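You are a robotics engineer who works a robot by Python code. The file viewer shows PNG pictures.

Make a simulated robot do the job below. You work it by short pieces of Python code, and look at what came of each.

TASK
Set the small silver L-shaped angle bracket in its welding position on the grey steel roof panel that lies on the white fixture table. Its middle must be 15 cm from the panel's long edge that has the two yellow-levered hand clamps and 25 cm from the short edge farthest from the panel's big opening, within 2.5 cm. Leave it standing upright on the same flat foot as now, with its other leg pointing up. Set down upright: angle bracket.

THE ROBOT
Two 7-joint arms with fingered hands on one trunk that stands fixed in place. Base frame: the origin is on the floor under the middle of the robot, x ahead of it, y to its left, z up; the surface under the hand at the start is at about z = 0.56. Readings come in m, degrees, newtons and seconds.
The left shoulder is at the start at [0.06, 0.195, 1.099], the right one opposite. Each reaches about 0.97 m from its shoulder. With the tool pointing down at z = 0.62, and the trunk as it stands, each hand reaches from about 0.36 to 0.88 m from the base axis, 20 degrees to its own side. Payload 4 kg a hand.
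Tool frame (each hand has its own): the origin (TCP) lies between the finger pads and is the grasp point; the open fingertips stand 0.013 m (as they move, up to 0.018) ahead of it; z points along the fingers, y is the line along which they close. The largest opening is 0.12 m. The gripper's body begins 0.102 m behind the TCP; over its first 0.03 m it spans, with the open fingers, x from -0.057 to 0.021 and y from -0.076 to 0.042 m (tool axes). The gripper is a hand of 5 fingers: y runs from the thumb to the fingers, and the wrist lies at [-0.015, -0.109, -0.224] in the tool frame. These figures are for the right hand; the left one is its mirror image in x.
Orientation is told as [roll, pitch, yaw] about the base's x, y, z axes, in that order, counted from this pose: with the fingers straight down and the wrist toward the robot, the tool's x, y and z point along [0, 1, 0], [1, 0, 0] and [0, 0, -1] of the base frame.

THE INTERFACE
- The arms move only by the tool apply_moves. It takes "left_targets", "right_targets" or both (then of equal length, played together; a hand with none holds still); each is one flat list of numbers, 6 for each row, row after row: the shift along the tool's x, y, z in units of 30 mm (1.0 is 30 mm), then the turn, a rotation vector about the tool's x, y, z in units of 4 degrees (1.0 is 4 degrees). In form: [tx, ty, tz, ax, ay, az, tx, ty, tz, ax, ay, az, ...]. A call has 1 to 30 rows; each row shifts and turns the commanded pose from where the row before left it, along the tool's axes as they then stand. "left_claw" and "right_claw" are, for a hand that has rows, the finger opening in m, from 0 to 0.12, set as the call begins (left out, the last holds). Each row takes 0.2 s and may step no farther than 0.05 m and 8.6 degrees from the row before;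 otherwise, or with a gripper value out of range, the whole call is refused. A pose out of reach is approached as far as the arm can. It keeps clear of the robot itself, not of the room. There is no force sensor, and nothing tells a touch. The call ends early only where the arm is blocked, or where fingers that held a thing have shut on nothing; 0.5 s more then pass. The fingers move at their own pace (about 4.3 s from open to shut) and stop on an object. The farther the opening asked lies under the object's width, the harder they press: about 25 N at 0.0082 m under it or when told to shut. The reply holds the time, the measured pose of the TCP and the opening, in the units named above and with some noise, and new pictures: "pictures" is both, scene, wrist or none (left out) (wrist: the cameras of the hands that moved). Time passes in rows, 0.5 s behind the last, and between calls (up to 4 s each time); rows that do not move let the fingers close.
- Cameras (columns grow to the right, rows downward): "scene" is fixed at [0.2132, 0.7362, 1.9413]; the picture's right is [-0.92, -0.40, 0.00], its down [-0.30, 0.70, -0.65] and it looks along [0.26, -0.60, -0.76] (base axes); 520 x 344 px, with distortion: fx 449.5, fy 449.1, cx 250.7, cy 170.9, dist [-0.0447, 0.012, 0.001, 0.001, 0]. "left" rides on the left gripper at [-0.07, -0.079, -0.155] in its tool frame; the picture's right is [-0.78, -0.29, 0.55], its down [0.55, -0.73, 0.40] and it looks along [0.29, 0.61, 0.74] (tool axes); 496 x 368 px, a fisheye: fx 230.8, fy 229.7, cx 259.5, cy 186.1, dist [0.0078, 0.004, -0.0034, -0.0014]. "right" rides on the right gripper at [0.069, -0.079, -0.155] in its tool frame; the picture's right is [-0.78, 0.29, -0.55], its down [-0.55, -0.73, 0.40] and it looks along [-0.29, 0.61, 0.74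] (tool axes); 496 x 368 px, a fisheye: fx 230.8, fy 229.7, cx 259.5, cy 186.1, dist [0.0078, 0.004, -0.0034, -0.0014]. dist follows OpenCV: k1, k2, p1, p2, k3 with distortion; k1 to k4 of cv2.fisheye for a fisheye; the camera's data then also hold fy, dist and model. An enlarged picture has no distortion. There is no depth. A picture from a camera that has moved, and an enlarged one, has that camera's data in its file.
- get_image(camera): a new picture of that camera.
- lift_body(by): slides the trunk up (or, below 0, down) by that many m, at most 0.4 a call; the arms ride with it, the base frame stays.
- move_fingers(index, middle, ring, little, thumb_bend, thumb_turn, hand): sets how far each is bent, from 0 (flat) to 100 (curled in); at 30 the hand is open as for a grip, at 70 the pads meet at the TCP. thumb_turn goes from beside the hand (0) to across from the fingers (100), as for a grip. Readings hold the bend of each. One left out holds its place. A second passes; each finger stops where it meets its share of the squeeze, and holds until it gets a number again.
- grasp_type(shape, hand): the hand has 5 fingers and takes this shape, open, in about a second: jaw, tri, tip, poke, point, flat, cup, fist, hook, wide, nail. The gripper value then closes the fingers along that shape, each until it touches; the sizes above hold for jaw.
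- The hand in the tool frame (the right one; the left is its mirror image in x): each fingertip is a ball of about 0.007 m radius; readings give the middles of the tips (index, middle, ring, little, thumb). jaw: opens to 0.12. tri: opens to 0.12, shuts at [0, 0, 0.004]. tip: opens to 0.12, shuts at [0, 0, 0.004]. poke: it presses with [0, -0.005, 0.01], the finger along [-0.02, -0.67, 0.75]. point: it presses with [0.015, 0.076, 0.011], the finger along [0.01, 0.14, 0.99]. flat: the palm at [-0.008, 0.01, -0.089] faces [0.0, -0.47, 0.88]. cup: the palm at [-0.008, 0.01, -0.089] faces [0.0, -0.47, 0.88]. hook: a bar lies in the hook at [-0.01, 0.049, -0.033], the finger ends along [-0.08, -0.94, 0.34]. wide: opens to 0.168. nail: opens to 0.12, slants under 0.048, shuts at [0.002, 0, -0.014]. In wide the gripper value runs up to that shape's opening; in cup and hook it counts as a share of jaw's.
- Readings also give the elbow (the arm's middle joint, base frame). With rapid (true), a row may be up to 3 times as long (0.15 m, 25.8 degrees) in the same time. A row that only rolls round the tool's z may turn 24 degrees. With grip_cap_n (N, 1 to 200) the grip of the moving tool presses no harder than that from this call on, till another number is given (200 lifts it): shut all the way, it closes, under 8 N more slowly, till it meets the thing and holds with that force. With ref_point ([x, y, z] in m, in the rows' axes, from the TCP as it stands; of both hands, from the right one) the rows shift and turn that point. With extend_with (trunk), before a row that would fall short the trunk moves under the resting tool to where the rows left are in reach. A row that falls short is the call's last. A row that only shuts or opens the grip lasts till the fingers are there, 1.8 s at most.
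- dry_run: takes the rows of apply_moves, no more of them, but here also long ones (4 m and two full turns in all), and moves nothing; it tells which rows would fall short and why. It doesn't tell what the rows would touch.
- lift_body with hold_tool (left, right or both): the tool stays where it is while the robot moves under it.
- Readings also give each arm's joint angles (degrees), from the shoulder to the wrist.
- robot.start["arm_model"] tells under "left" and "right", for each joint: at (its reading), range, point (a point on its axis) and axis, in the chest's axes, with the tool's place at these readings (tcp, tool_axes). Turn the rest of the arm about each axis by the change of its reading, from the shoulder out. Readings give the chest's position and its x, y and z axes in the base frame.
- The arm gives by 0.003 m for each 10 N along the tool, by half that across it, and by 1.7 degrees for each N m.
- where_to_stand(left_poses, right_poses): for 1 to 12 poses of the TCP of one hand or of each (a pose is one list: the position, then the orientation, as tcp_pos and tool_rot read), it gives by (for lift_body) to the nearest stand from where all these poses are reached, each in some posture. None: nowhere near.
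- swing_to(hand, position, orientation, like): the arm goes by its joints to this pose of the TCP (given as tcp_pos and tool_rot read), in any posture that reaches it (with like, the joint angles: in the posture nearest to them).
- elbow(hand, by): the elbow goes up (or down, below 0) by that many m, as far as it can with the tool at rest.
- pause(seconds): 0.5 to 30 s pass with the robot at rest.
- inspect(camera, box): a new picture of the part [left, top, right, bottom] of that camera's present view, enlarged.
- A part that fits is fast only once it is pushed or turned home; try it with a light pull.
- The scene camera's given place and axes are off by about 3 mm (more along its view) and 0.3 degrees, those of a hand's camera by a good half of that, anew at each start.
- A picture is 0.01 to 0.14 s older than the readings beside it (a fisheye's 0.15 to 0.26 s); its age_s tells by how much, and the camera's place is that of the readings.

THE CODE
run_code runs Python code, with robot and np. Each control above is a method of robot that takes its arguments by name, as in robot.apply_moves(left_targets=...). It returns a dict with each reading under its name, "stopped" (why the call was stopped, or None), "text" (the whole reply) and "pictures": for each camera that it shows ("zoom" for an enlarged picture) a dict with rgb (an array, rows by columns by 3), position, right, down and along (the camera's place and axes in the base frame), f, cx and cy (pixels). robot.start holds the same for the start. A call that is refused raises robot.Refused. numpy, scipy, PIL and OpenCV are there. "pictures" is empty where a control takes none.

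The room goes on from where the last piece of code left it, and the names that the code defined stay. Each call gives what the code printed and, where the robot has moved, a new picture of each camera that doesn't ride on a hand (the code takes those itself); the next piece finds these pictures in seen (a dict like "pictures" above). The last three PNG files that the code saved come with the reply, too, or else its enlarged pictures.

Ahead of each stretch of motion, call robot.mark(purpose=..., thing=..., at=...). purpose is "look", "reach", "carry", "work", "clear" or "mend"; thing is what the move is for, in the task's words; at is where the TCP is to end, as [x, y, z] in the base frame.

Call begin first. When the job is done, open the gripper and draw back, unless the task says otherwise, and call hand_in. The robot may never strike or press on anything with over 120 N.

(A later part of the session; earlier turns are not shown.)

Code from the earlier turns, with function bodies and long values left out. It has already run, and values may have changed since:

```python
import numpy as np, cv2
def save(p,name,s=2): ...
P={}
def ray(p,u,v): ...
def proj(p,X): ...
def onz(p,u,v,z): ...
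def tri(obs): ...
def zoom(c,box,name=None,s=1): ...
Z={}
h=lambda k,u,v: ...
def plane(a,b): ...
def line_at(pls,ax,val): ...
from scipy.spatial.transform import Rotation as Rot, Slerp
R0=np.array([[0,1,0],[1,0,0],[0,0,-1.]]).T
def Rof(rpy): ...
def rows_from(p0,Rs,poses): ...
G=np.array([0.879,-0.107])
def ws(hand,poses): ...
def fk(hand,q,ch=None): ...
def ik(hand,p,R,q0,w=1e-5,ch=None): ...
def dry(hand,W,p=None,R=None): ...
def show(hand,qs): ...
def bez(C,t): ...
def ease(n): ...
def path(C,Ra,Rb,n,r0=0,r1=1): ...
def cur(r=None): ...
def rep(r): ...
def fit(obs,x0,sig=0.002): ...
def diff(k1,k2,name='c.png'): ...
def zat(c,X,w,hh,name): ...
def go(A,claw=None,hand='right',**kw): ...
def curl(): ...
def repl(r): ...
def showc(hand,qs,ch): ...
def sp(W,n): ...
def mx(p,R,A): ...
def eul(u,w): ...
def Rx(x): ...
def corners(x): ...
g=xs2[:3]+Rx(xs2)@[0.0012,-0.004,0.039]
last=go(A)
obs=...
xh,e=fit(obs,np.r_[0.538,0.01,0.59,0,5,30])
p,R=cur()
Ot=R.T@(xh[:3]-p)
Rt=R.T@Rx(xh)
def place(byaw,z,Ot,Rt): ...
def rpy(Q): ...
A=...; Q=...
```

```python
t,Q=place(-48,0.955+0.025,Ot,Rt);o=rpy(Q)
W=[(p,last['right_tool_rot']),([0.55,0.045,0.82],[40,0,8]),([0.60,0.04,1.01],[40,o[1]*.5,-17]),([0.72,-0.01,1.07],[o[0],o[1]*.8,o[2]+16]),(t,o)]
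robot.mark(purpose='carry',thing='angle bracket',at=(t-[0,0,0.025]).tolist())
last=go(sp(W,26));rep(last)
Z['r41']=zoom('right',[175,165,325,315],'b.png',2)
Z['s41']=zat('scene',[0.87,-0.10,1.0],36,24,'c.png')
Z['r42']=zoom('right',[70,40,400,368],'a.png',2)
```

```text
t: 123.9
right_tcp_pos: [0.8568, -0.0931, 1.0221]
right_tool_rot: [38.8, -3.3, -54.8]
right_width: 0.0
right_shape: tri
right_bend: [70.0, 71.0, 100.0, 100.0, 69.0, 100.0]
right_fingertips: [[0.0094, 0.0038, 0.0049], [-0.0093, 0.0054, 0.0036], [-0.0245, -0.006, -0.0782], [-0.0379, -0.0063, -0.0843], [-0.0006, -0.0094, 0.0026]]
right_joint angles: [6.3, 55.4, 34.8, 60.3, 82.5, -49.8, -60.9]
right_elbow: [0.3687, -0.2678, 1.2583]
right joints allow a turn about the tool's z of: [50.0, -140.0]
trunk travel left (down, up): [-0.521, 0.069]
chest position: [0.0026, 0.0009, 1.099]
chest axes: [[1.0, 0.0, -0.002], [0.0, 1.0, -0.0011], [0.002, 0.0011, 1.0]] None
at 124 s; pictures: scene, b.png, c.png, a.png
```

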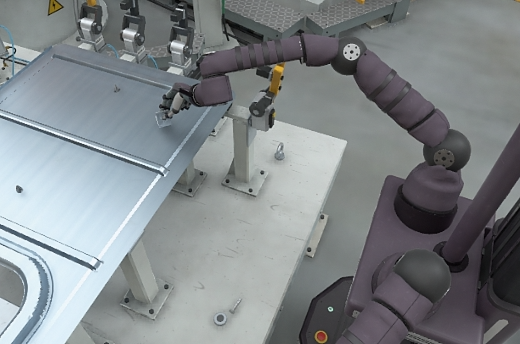

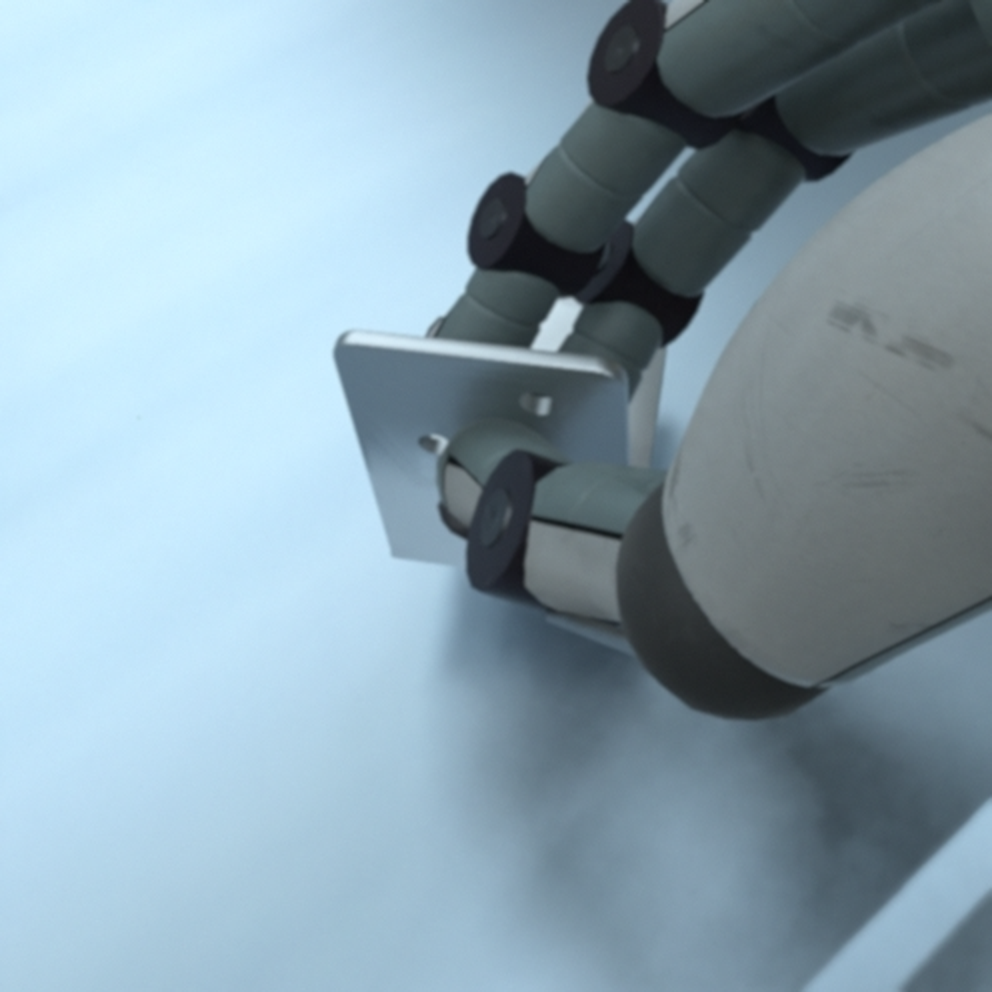

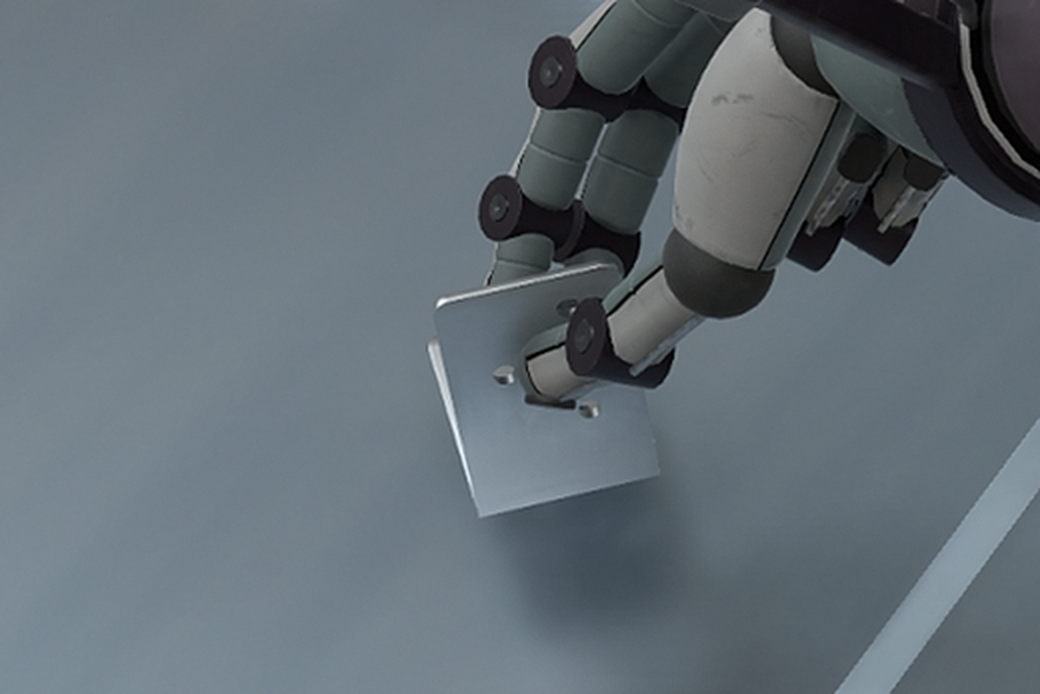

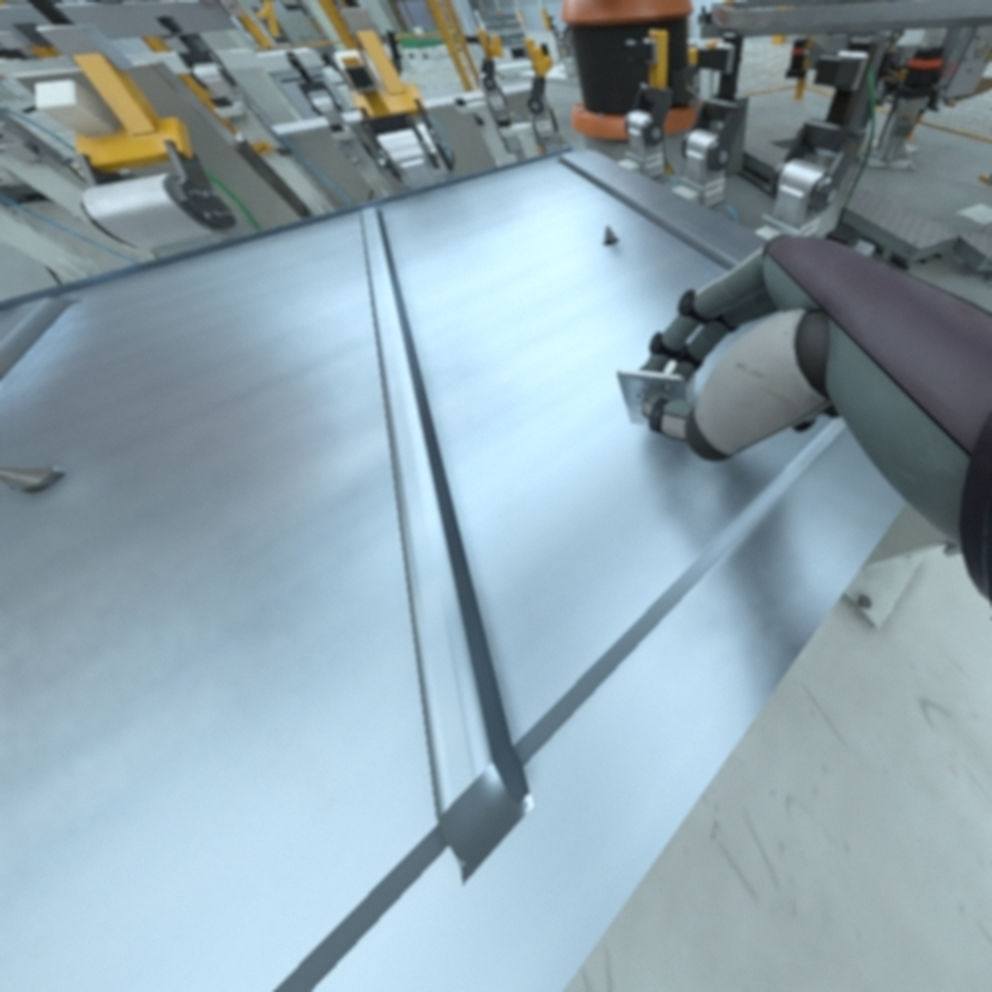

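```python
edge=[plane(h('r42',905,505),h('r42',566,990)),plane(h('r15',200,374),h('r15',640,543)),plane(h('r1',0,460),h('r1',458,810))]
inn=[plane(h('r42',835,420),h('r42',516,745)),plane(h('r15',225,362),h('r15',620,513)),plane(h('r2',0,85),h('r2',845,778))]
print(line_at(edge,1,-0.05),line_at(inn,1,-0.05))
print('short',[onz(*h('r42',u,v),0.95) for u,v in [(620,163),(760,238)]],[onz(*h('s23',u,v),0.95) for u,v in [(185,2),(325,47)]])
print('long',[onz(*h('s23',u,v),0.95) for u,v in [(355,110),(5,612)]])
obs=[('r41','Au',536,405),('r41','Cu',433,444),('r41','H2',392,555),('r41','T1',625,367),('r41','T2',335,334),
('s41','Bu',589,410),('s41','Cu',503,376),('s41','H1',661,473),('s41','H2',480,517),('s41','T2',433,300),('s41','F2',425,342)]
xq,e=fit(obs,np.r_[0.86,-0.087,0.98,0,0,-48]);print(xq,e);print(corners(xq),xq[:3]+Rx(xq)@[0.027,0,0])
```

```text
(array([ 0.7303, -0.05  ,  0.9487]), array([-0.0001,  0.0002, -0.0002])) (array([ 0.7899, -0.05  ,  0.9545]), array([-0.0004,  0.0005, -0.0007]))
short [array([ 1.3833, -0.3692,  0.95  ]), array([ 1.0015, -0.3594,  0.95  ])] [array([ 0.8746, -0.3626,  0.95  ]), array([ 0.7697, -0.3572,  0.95  ])]
long [array([ 0.7257, -0.3083,  0.95  ]), array([0.7264, 0.1275, 0.95  ])]
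[  0.8593  -0.0889   0.9777  -0.222    1.9424 -47.3738  -0.0002   0.0003
  -0.0002   0.0019  -0.0025   0.002 ] 0.5074215652939256
{'H1': [0.8446, -0.1025, 0.9778], 'H2': [0.874, -0.0754, 0.9777], 'F1': [0.8846, -0.1452, 0.977], 'F2': [0.9133, -0.1187, 0.9769], 'T1': [0.8473, -0.1043, 1.0362], 'T2': [0.876, -0.0779, 1.0361]} [ 0.8776 -0.1088  0.9768]
at 124 s; pictures: none, as the robot has not moved
```

```python
p,R=cur()
last=go(path([p,p+[0.001,0.002,-0.024]],R,R,6));rep(last)
Z['r43']=zoom('right',[175,165,325,315],'b.png',2);diff('r41','r43','a.png')
Z['s43']=zat('scene',[0.87,-0.10,0.99],36,24,'c.png')
```

```text
t: 125.4
right_tcp_pos: [0.859, -0.0915, 1.0004]
right_tool_rot: [38.9, -3.3, -54.8]
right_width: 0.0
right_shape: tri
right_bend: [70.0, 70.0, 100.0, 100.0, 69.0, 100.0]
right_fingertips: [[0.0094, 0.0038, 0.0049], [-0.0093, 0.0054, 0.0036], [-0.0245, -0.006, -0.0782], [-0.0379, -0.0063, -0.0843], [-0.0006, -0.0094, 0.0026]]
right_joint angles: [6.3, 56.8, 33.6, 61.0, 80.5, -48.6, -58.1]
right_elbow: [0.3715, -0.265, 1.2514]
right joints allow a turn about the tool's z of: [50.0, -150.0]
trunk travel left (down, up): [-0.521, 0.069]
chest position: [0.0026, 0.0009, 1.099]
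chest axes: [[1.0, 0.0, -0.002], [0.0, 1.0, -0.0012], [0.002, 0.0012, 1.0]] None
at 125 s; pictures: scene, b.png, a.png, c.png
```

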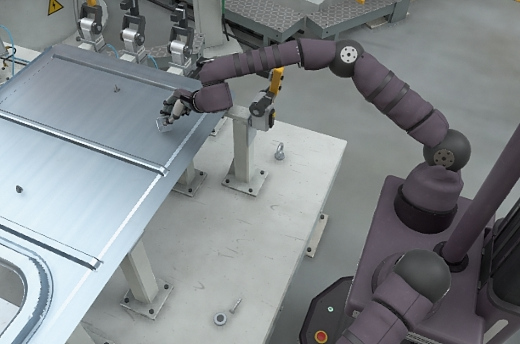

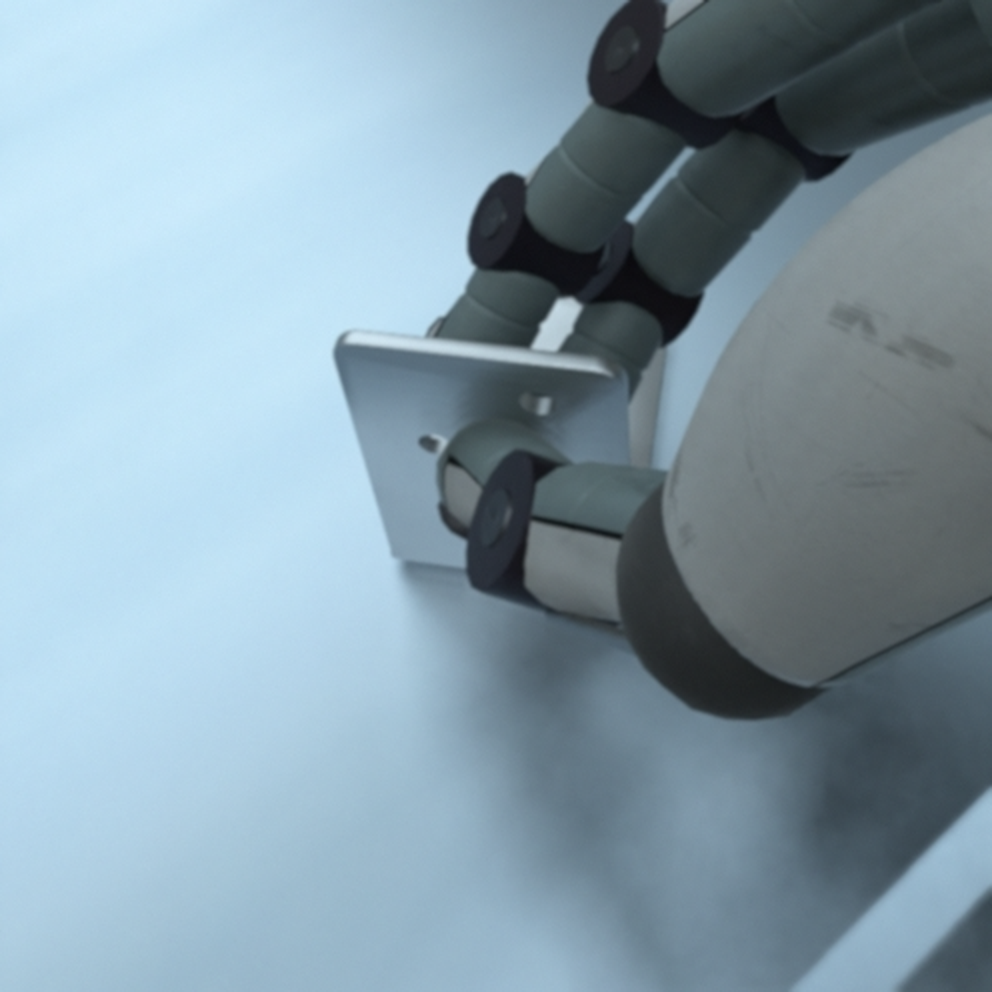

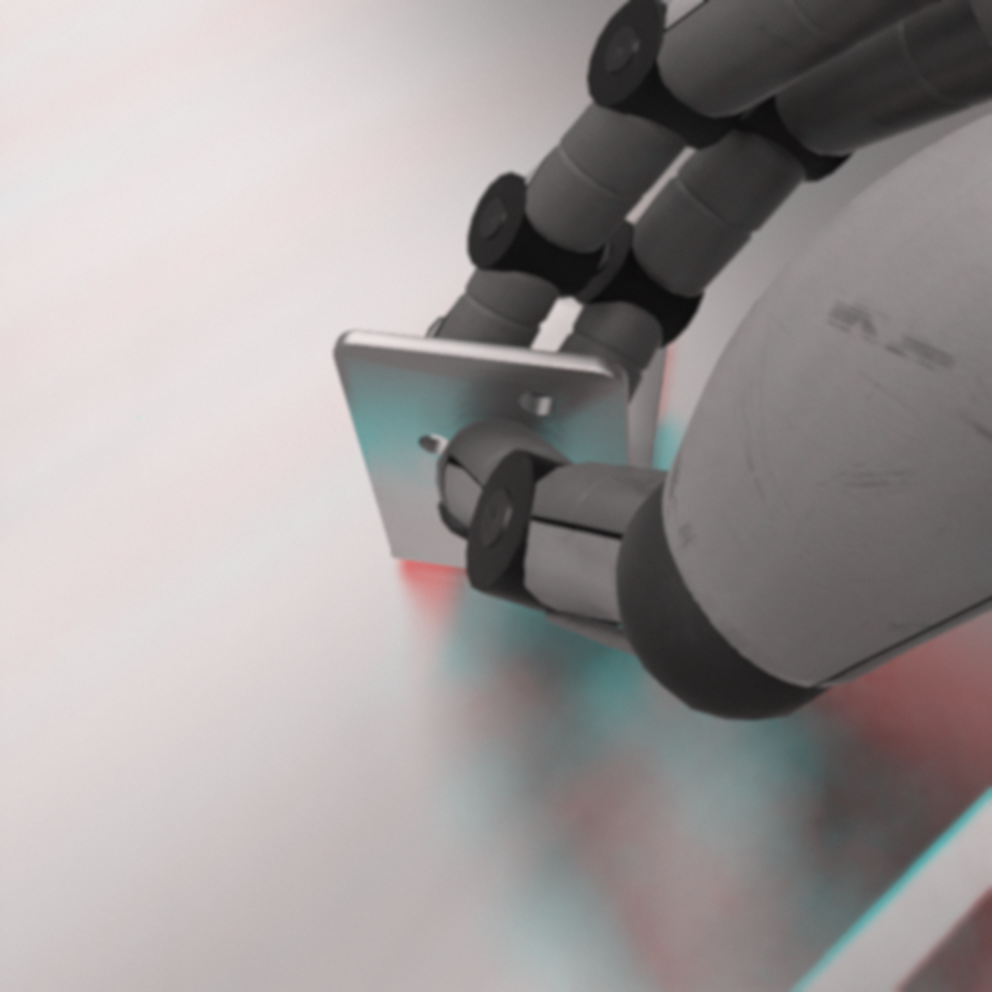

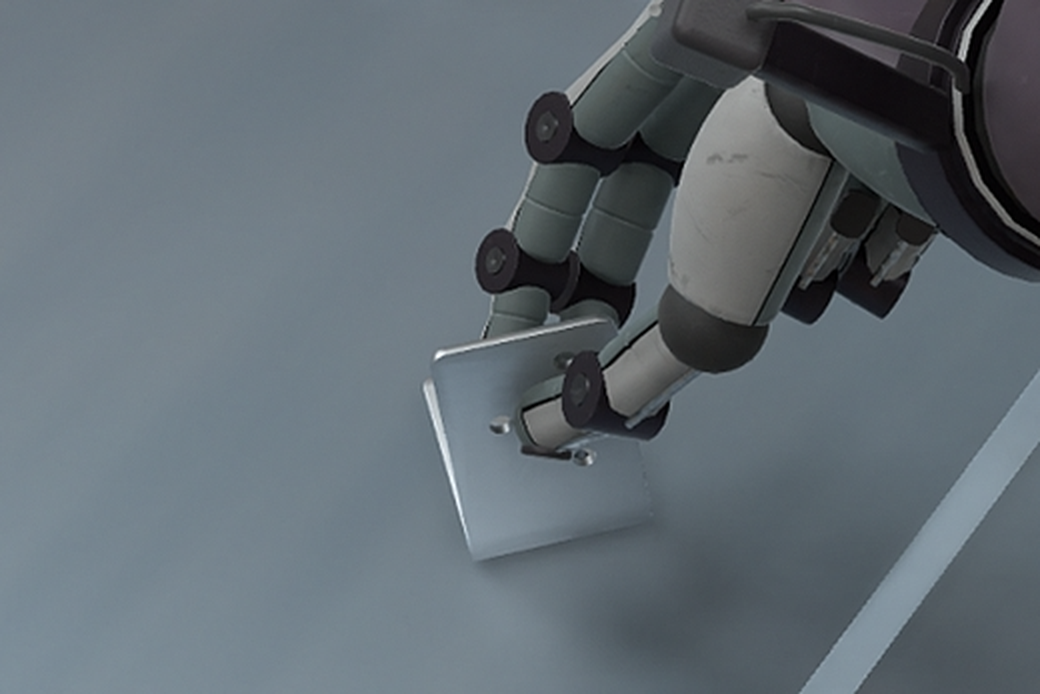

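```python
p,R=cur()
last=go(path([p,p+[0,0,-0.003]],R,R,2));print(last['right_tcp_pos'])
Z['r44']=zoom('right',[175,165,325,315])
p,R=cur();t=np.array([0.74,-0.04,1.15])
robot.mark(purpose='clear',thing='angle bracket',at=t.tolist())
last=robot.apply_moves(right_targets=[0.]*6,right_claw=0.045);print(last['right_width'])
Z['r45']=zoom('right',[175,165,325,315],'a.png',2)
assert last['right_width']>0.03
p,R=cur()
last=go(path([p,p+[-0.02,-0.015,0.10],t],R,R,12),claw=0.09);rep(last)
P['right']=robot.get_image(camera='right')['pictures']['right']
Z['r46']=zat('right',[0.875,-0.10,0.975],45,45,'b.png')
Z['s46']=zat('scene',[0.87,-0.10,0.98],36,24,'c.png')
```

```text
[0.8582, -0.0911, 0.9992]
0.0451
t: 130.8
right_tcp_pos: [0.7401, -0.0416, 1.1495]
right_tool_rot: [38.9, -3.3, -54.8]
right_width: 0.0905
right_shape: tri
right_bend: [40.0, 40.0, 95.0, 96.0, 40.0, 99.0]
right_fingertips: [[0.0093, 0.0525, 0.005], [-0.0086, 0.052, 0.0046], [-0.0243, -0.0102, -0.0652], [-0.0373, -0.0114, -0.0728], [-0.0002, -0.053, 0.0041]]
right_joint angles: [4.3, 36.1, 41.4, 79.4, 89.3, -62.1, -56.2]
right_elbow: [0.2925, -0.2799, 1.3522]
right joints allow a turn about the tool's z of: [110.0, -270.0]
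trunk travel left (down, up): [-0.521, 0.069]
chest position: [0.0011, 0.0008, 1.0967]
chest axes: [[1.0, 0.0, -0.0016], [0.0, 1.0, -0.0013], [0.0016, 0.0013, 1.0]] None
at 131 s; pictures: scene, a.png, b.png, c.png
```

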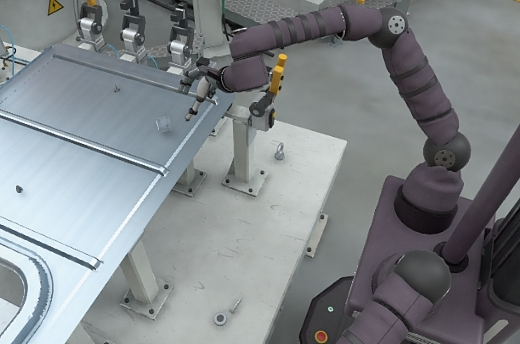

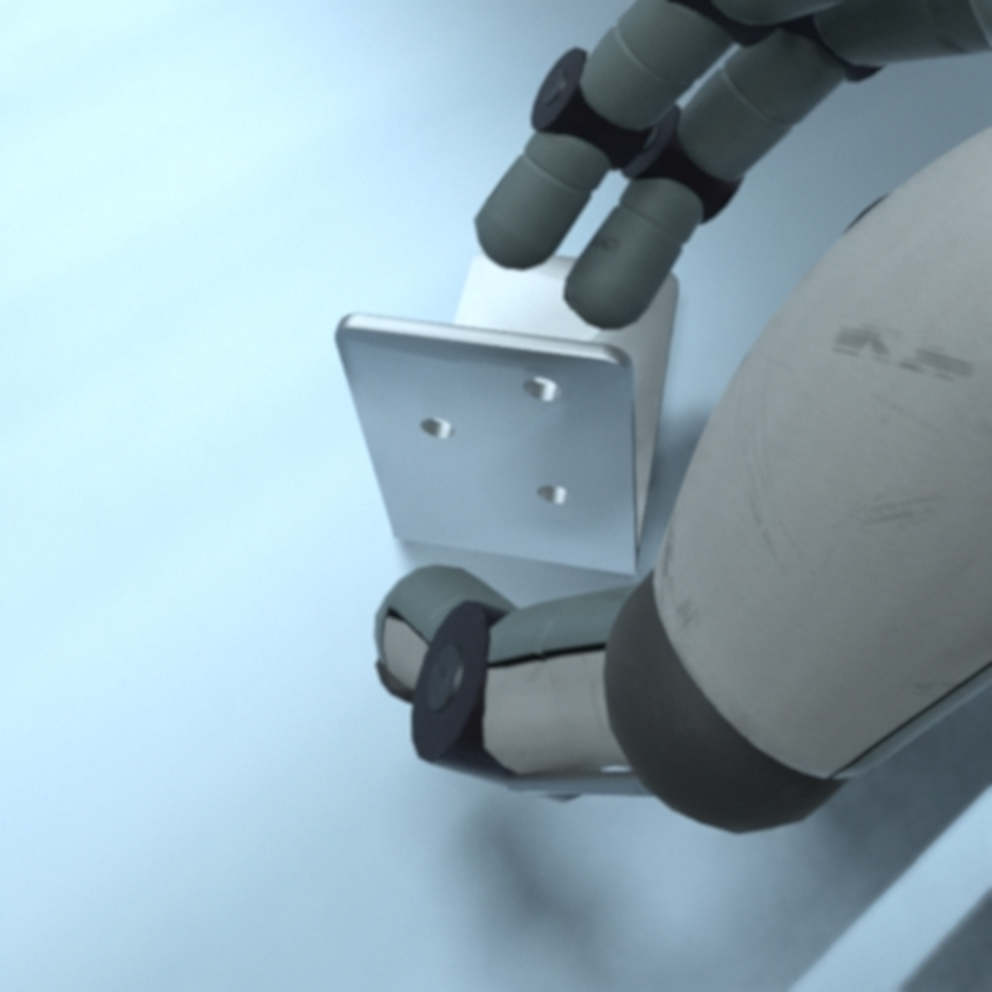

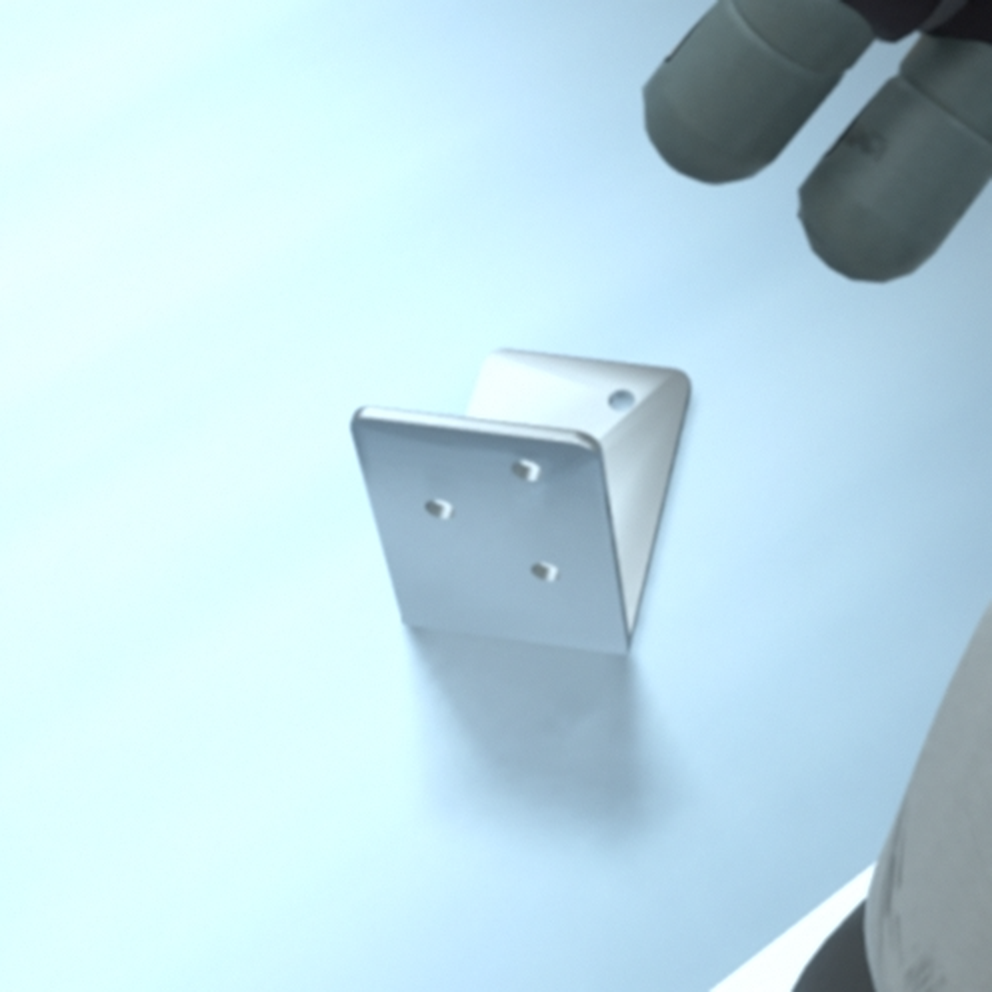

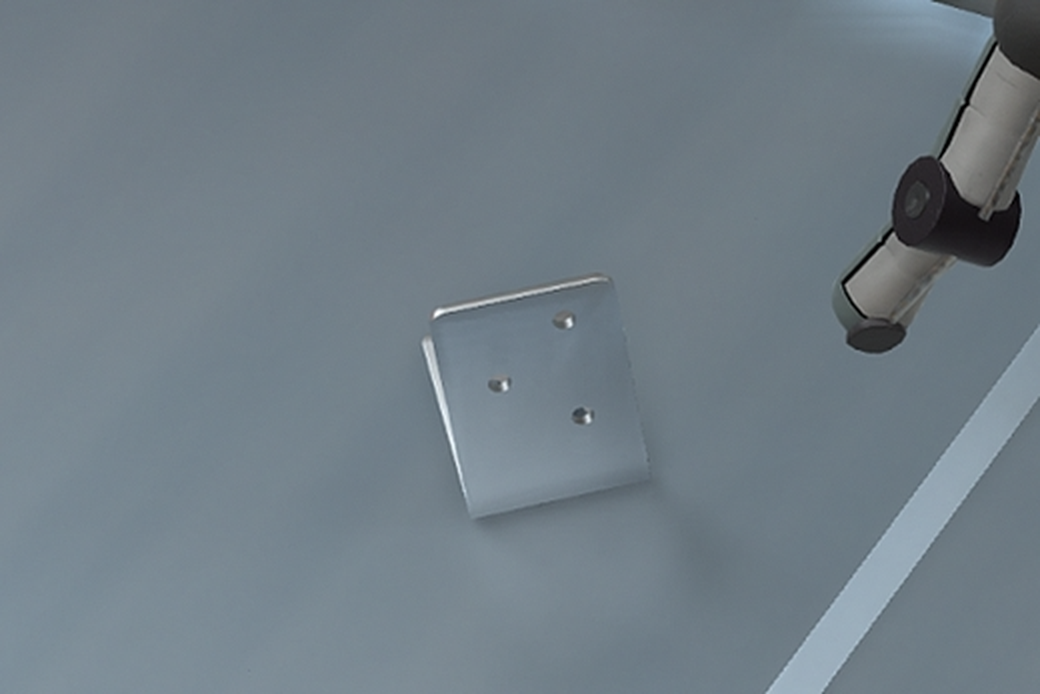

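```python
obs=[('r46','Au',525,470),('r46','Bu',544,571),('r46','Cu',439,509),('r46','H1',629,653),('r46','H2',403,622),('r46','T1',598,434),('r46','T2',351,410),('r46','A',621,399),('r46','F1',693,372),('r46','F2',491,348),
('s46','Au',564,320),('s46','Bu',583,416),('s46','Cu',499,383),('s46','H1',652,480),('s46','H2',472,518),('s46','T1',609,273),('s46','T2',430,311),('s46','F2',420,338)]
xf,e=fit(obs,np.r_[0.86,-0.087,0.955,0,0,-48]);print(xf,e)
for n,m in (('box middle',0.03),('mass middle',0.016)):
    c=xf[:3]+Rx(xf)@[m,0,m];print(n,c,'from long edge',round(c[0]-0.7295,4),'from short edge',round(c[1]+0.357,4))
Z['s47']=zoom('scene',[200,268,288,335],'a.png',1.5)
Z['s48']=zoom('scene',[130,30,350,200],'b.png',2)
```

```text
[  0.8577  -0.0854   0.9601  -0.065    0.0377 -48.2322  -0.0002   0.0004
  -0.0003   0.0015  -0.0032   0.0027] 0.542239849262653
box middle [ 0.8777 -0.1077  0.9901] from long edge 0.1482 from short edge 0.2493
mass middle [ 0.8684 -0.0973  0.9761] from long edge 0.1389 from short edge 0.2597
at 131 s; pictures: a.png, b.png
```

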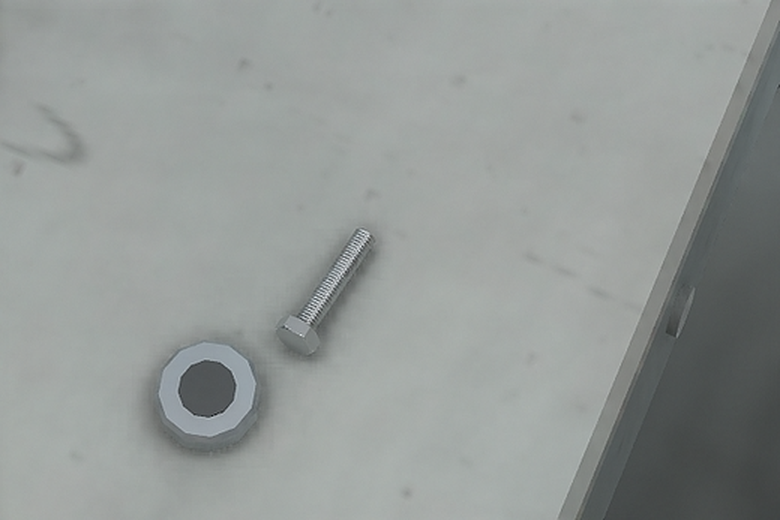

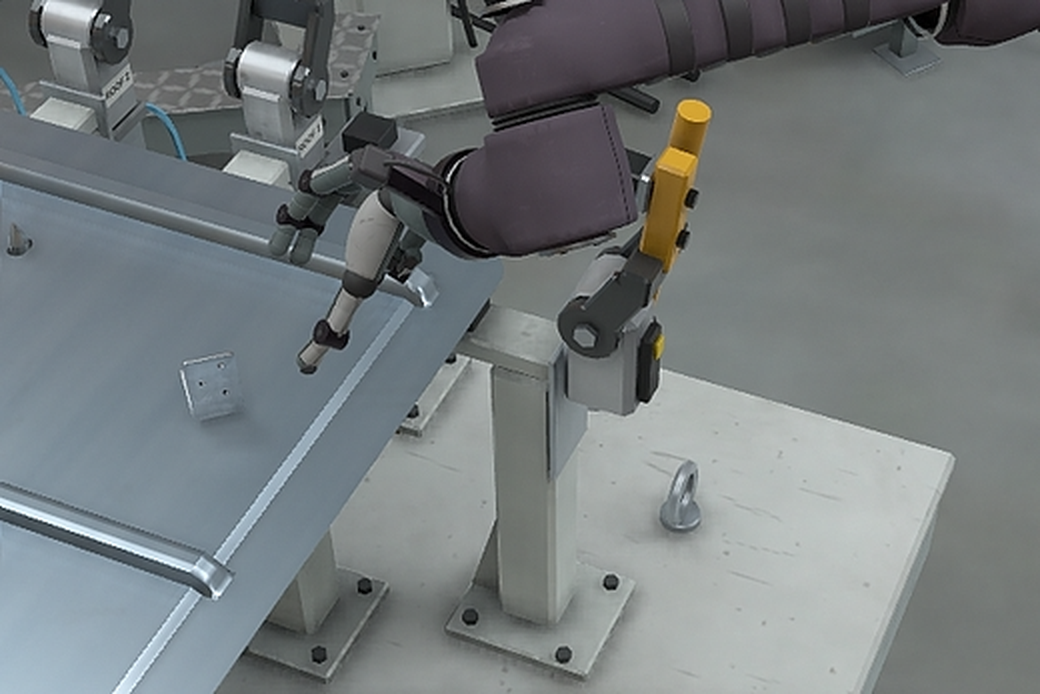

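Request:
hand_in()

```text
Handed in.
```

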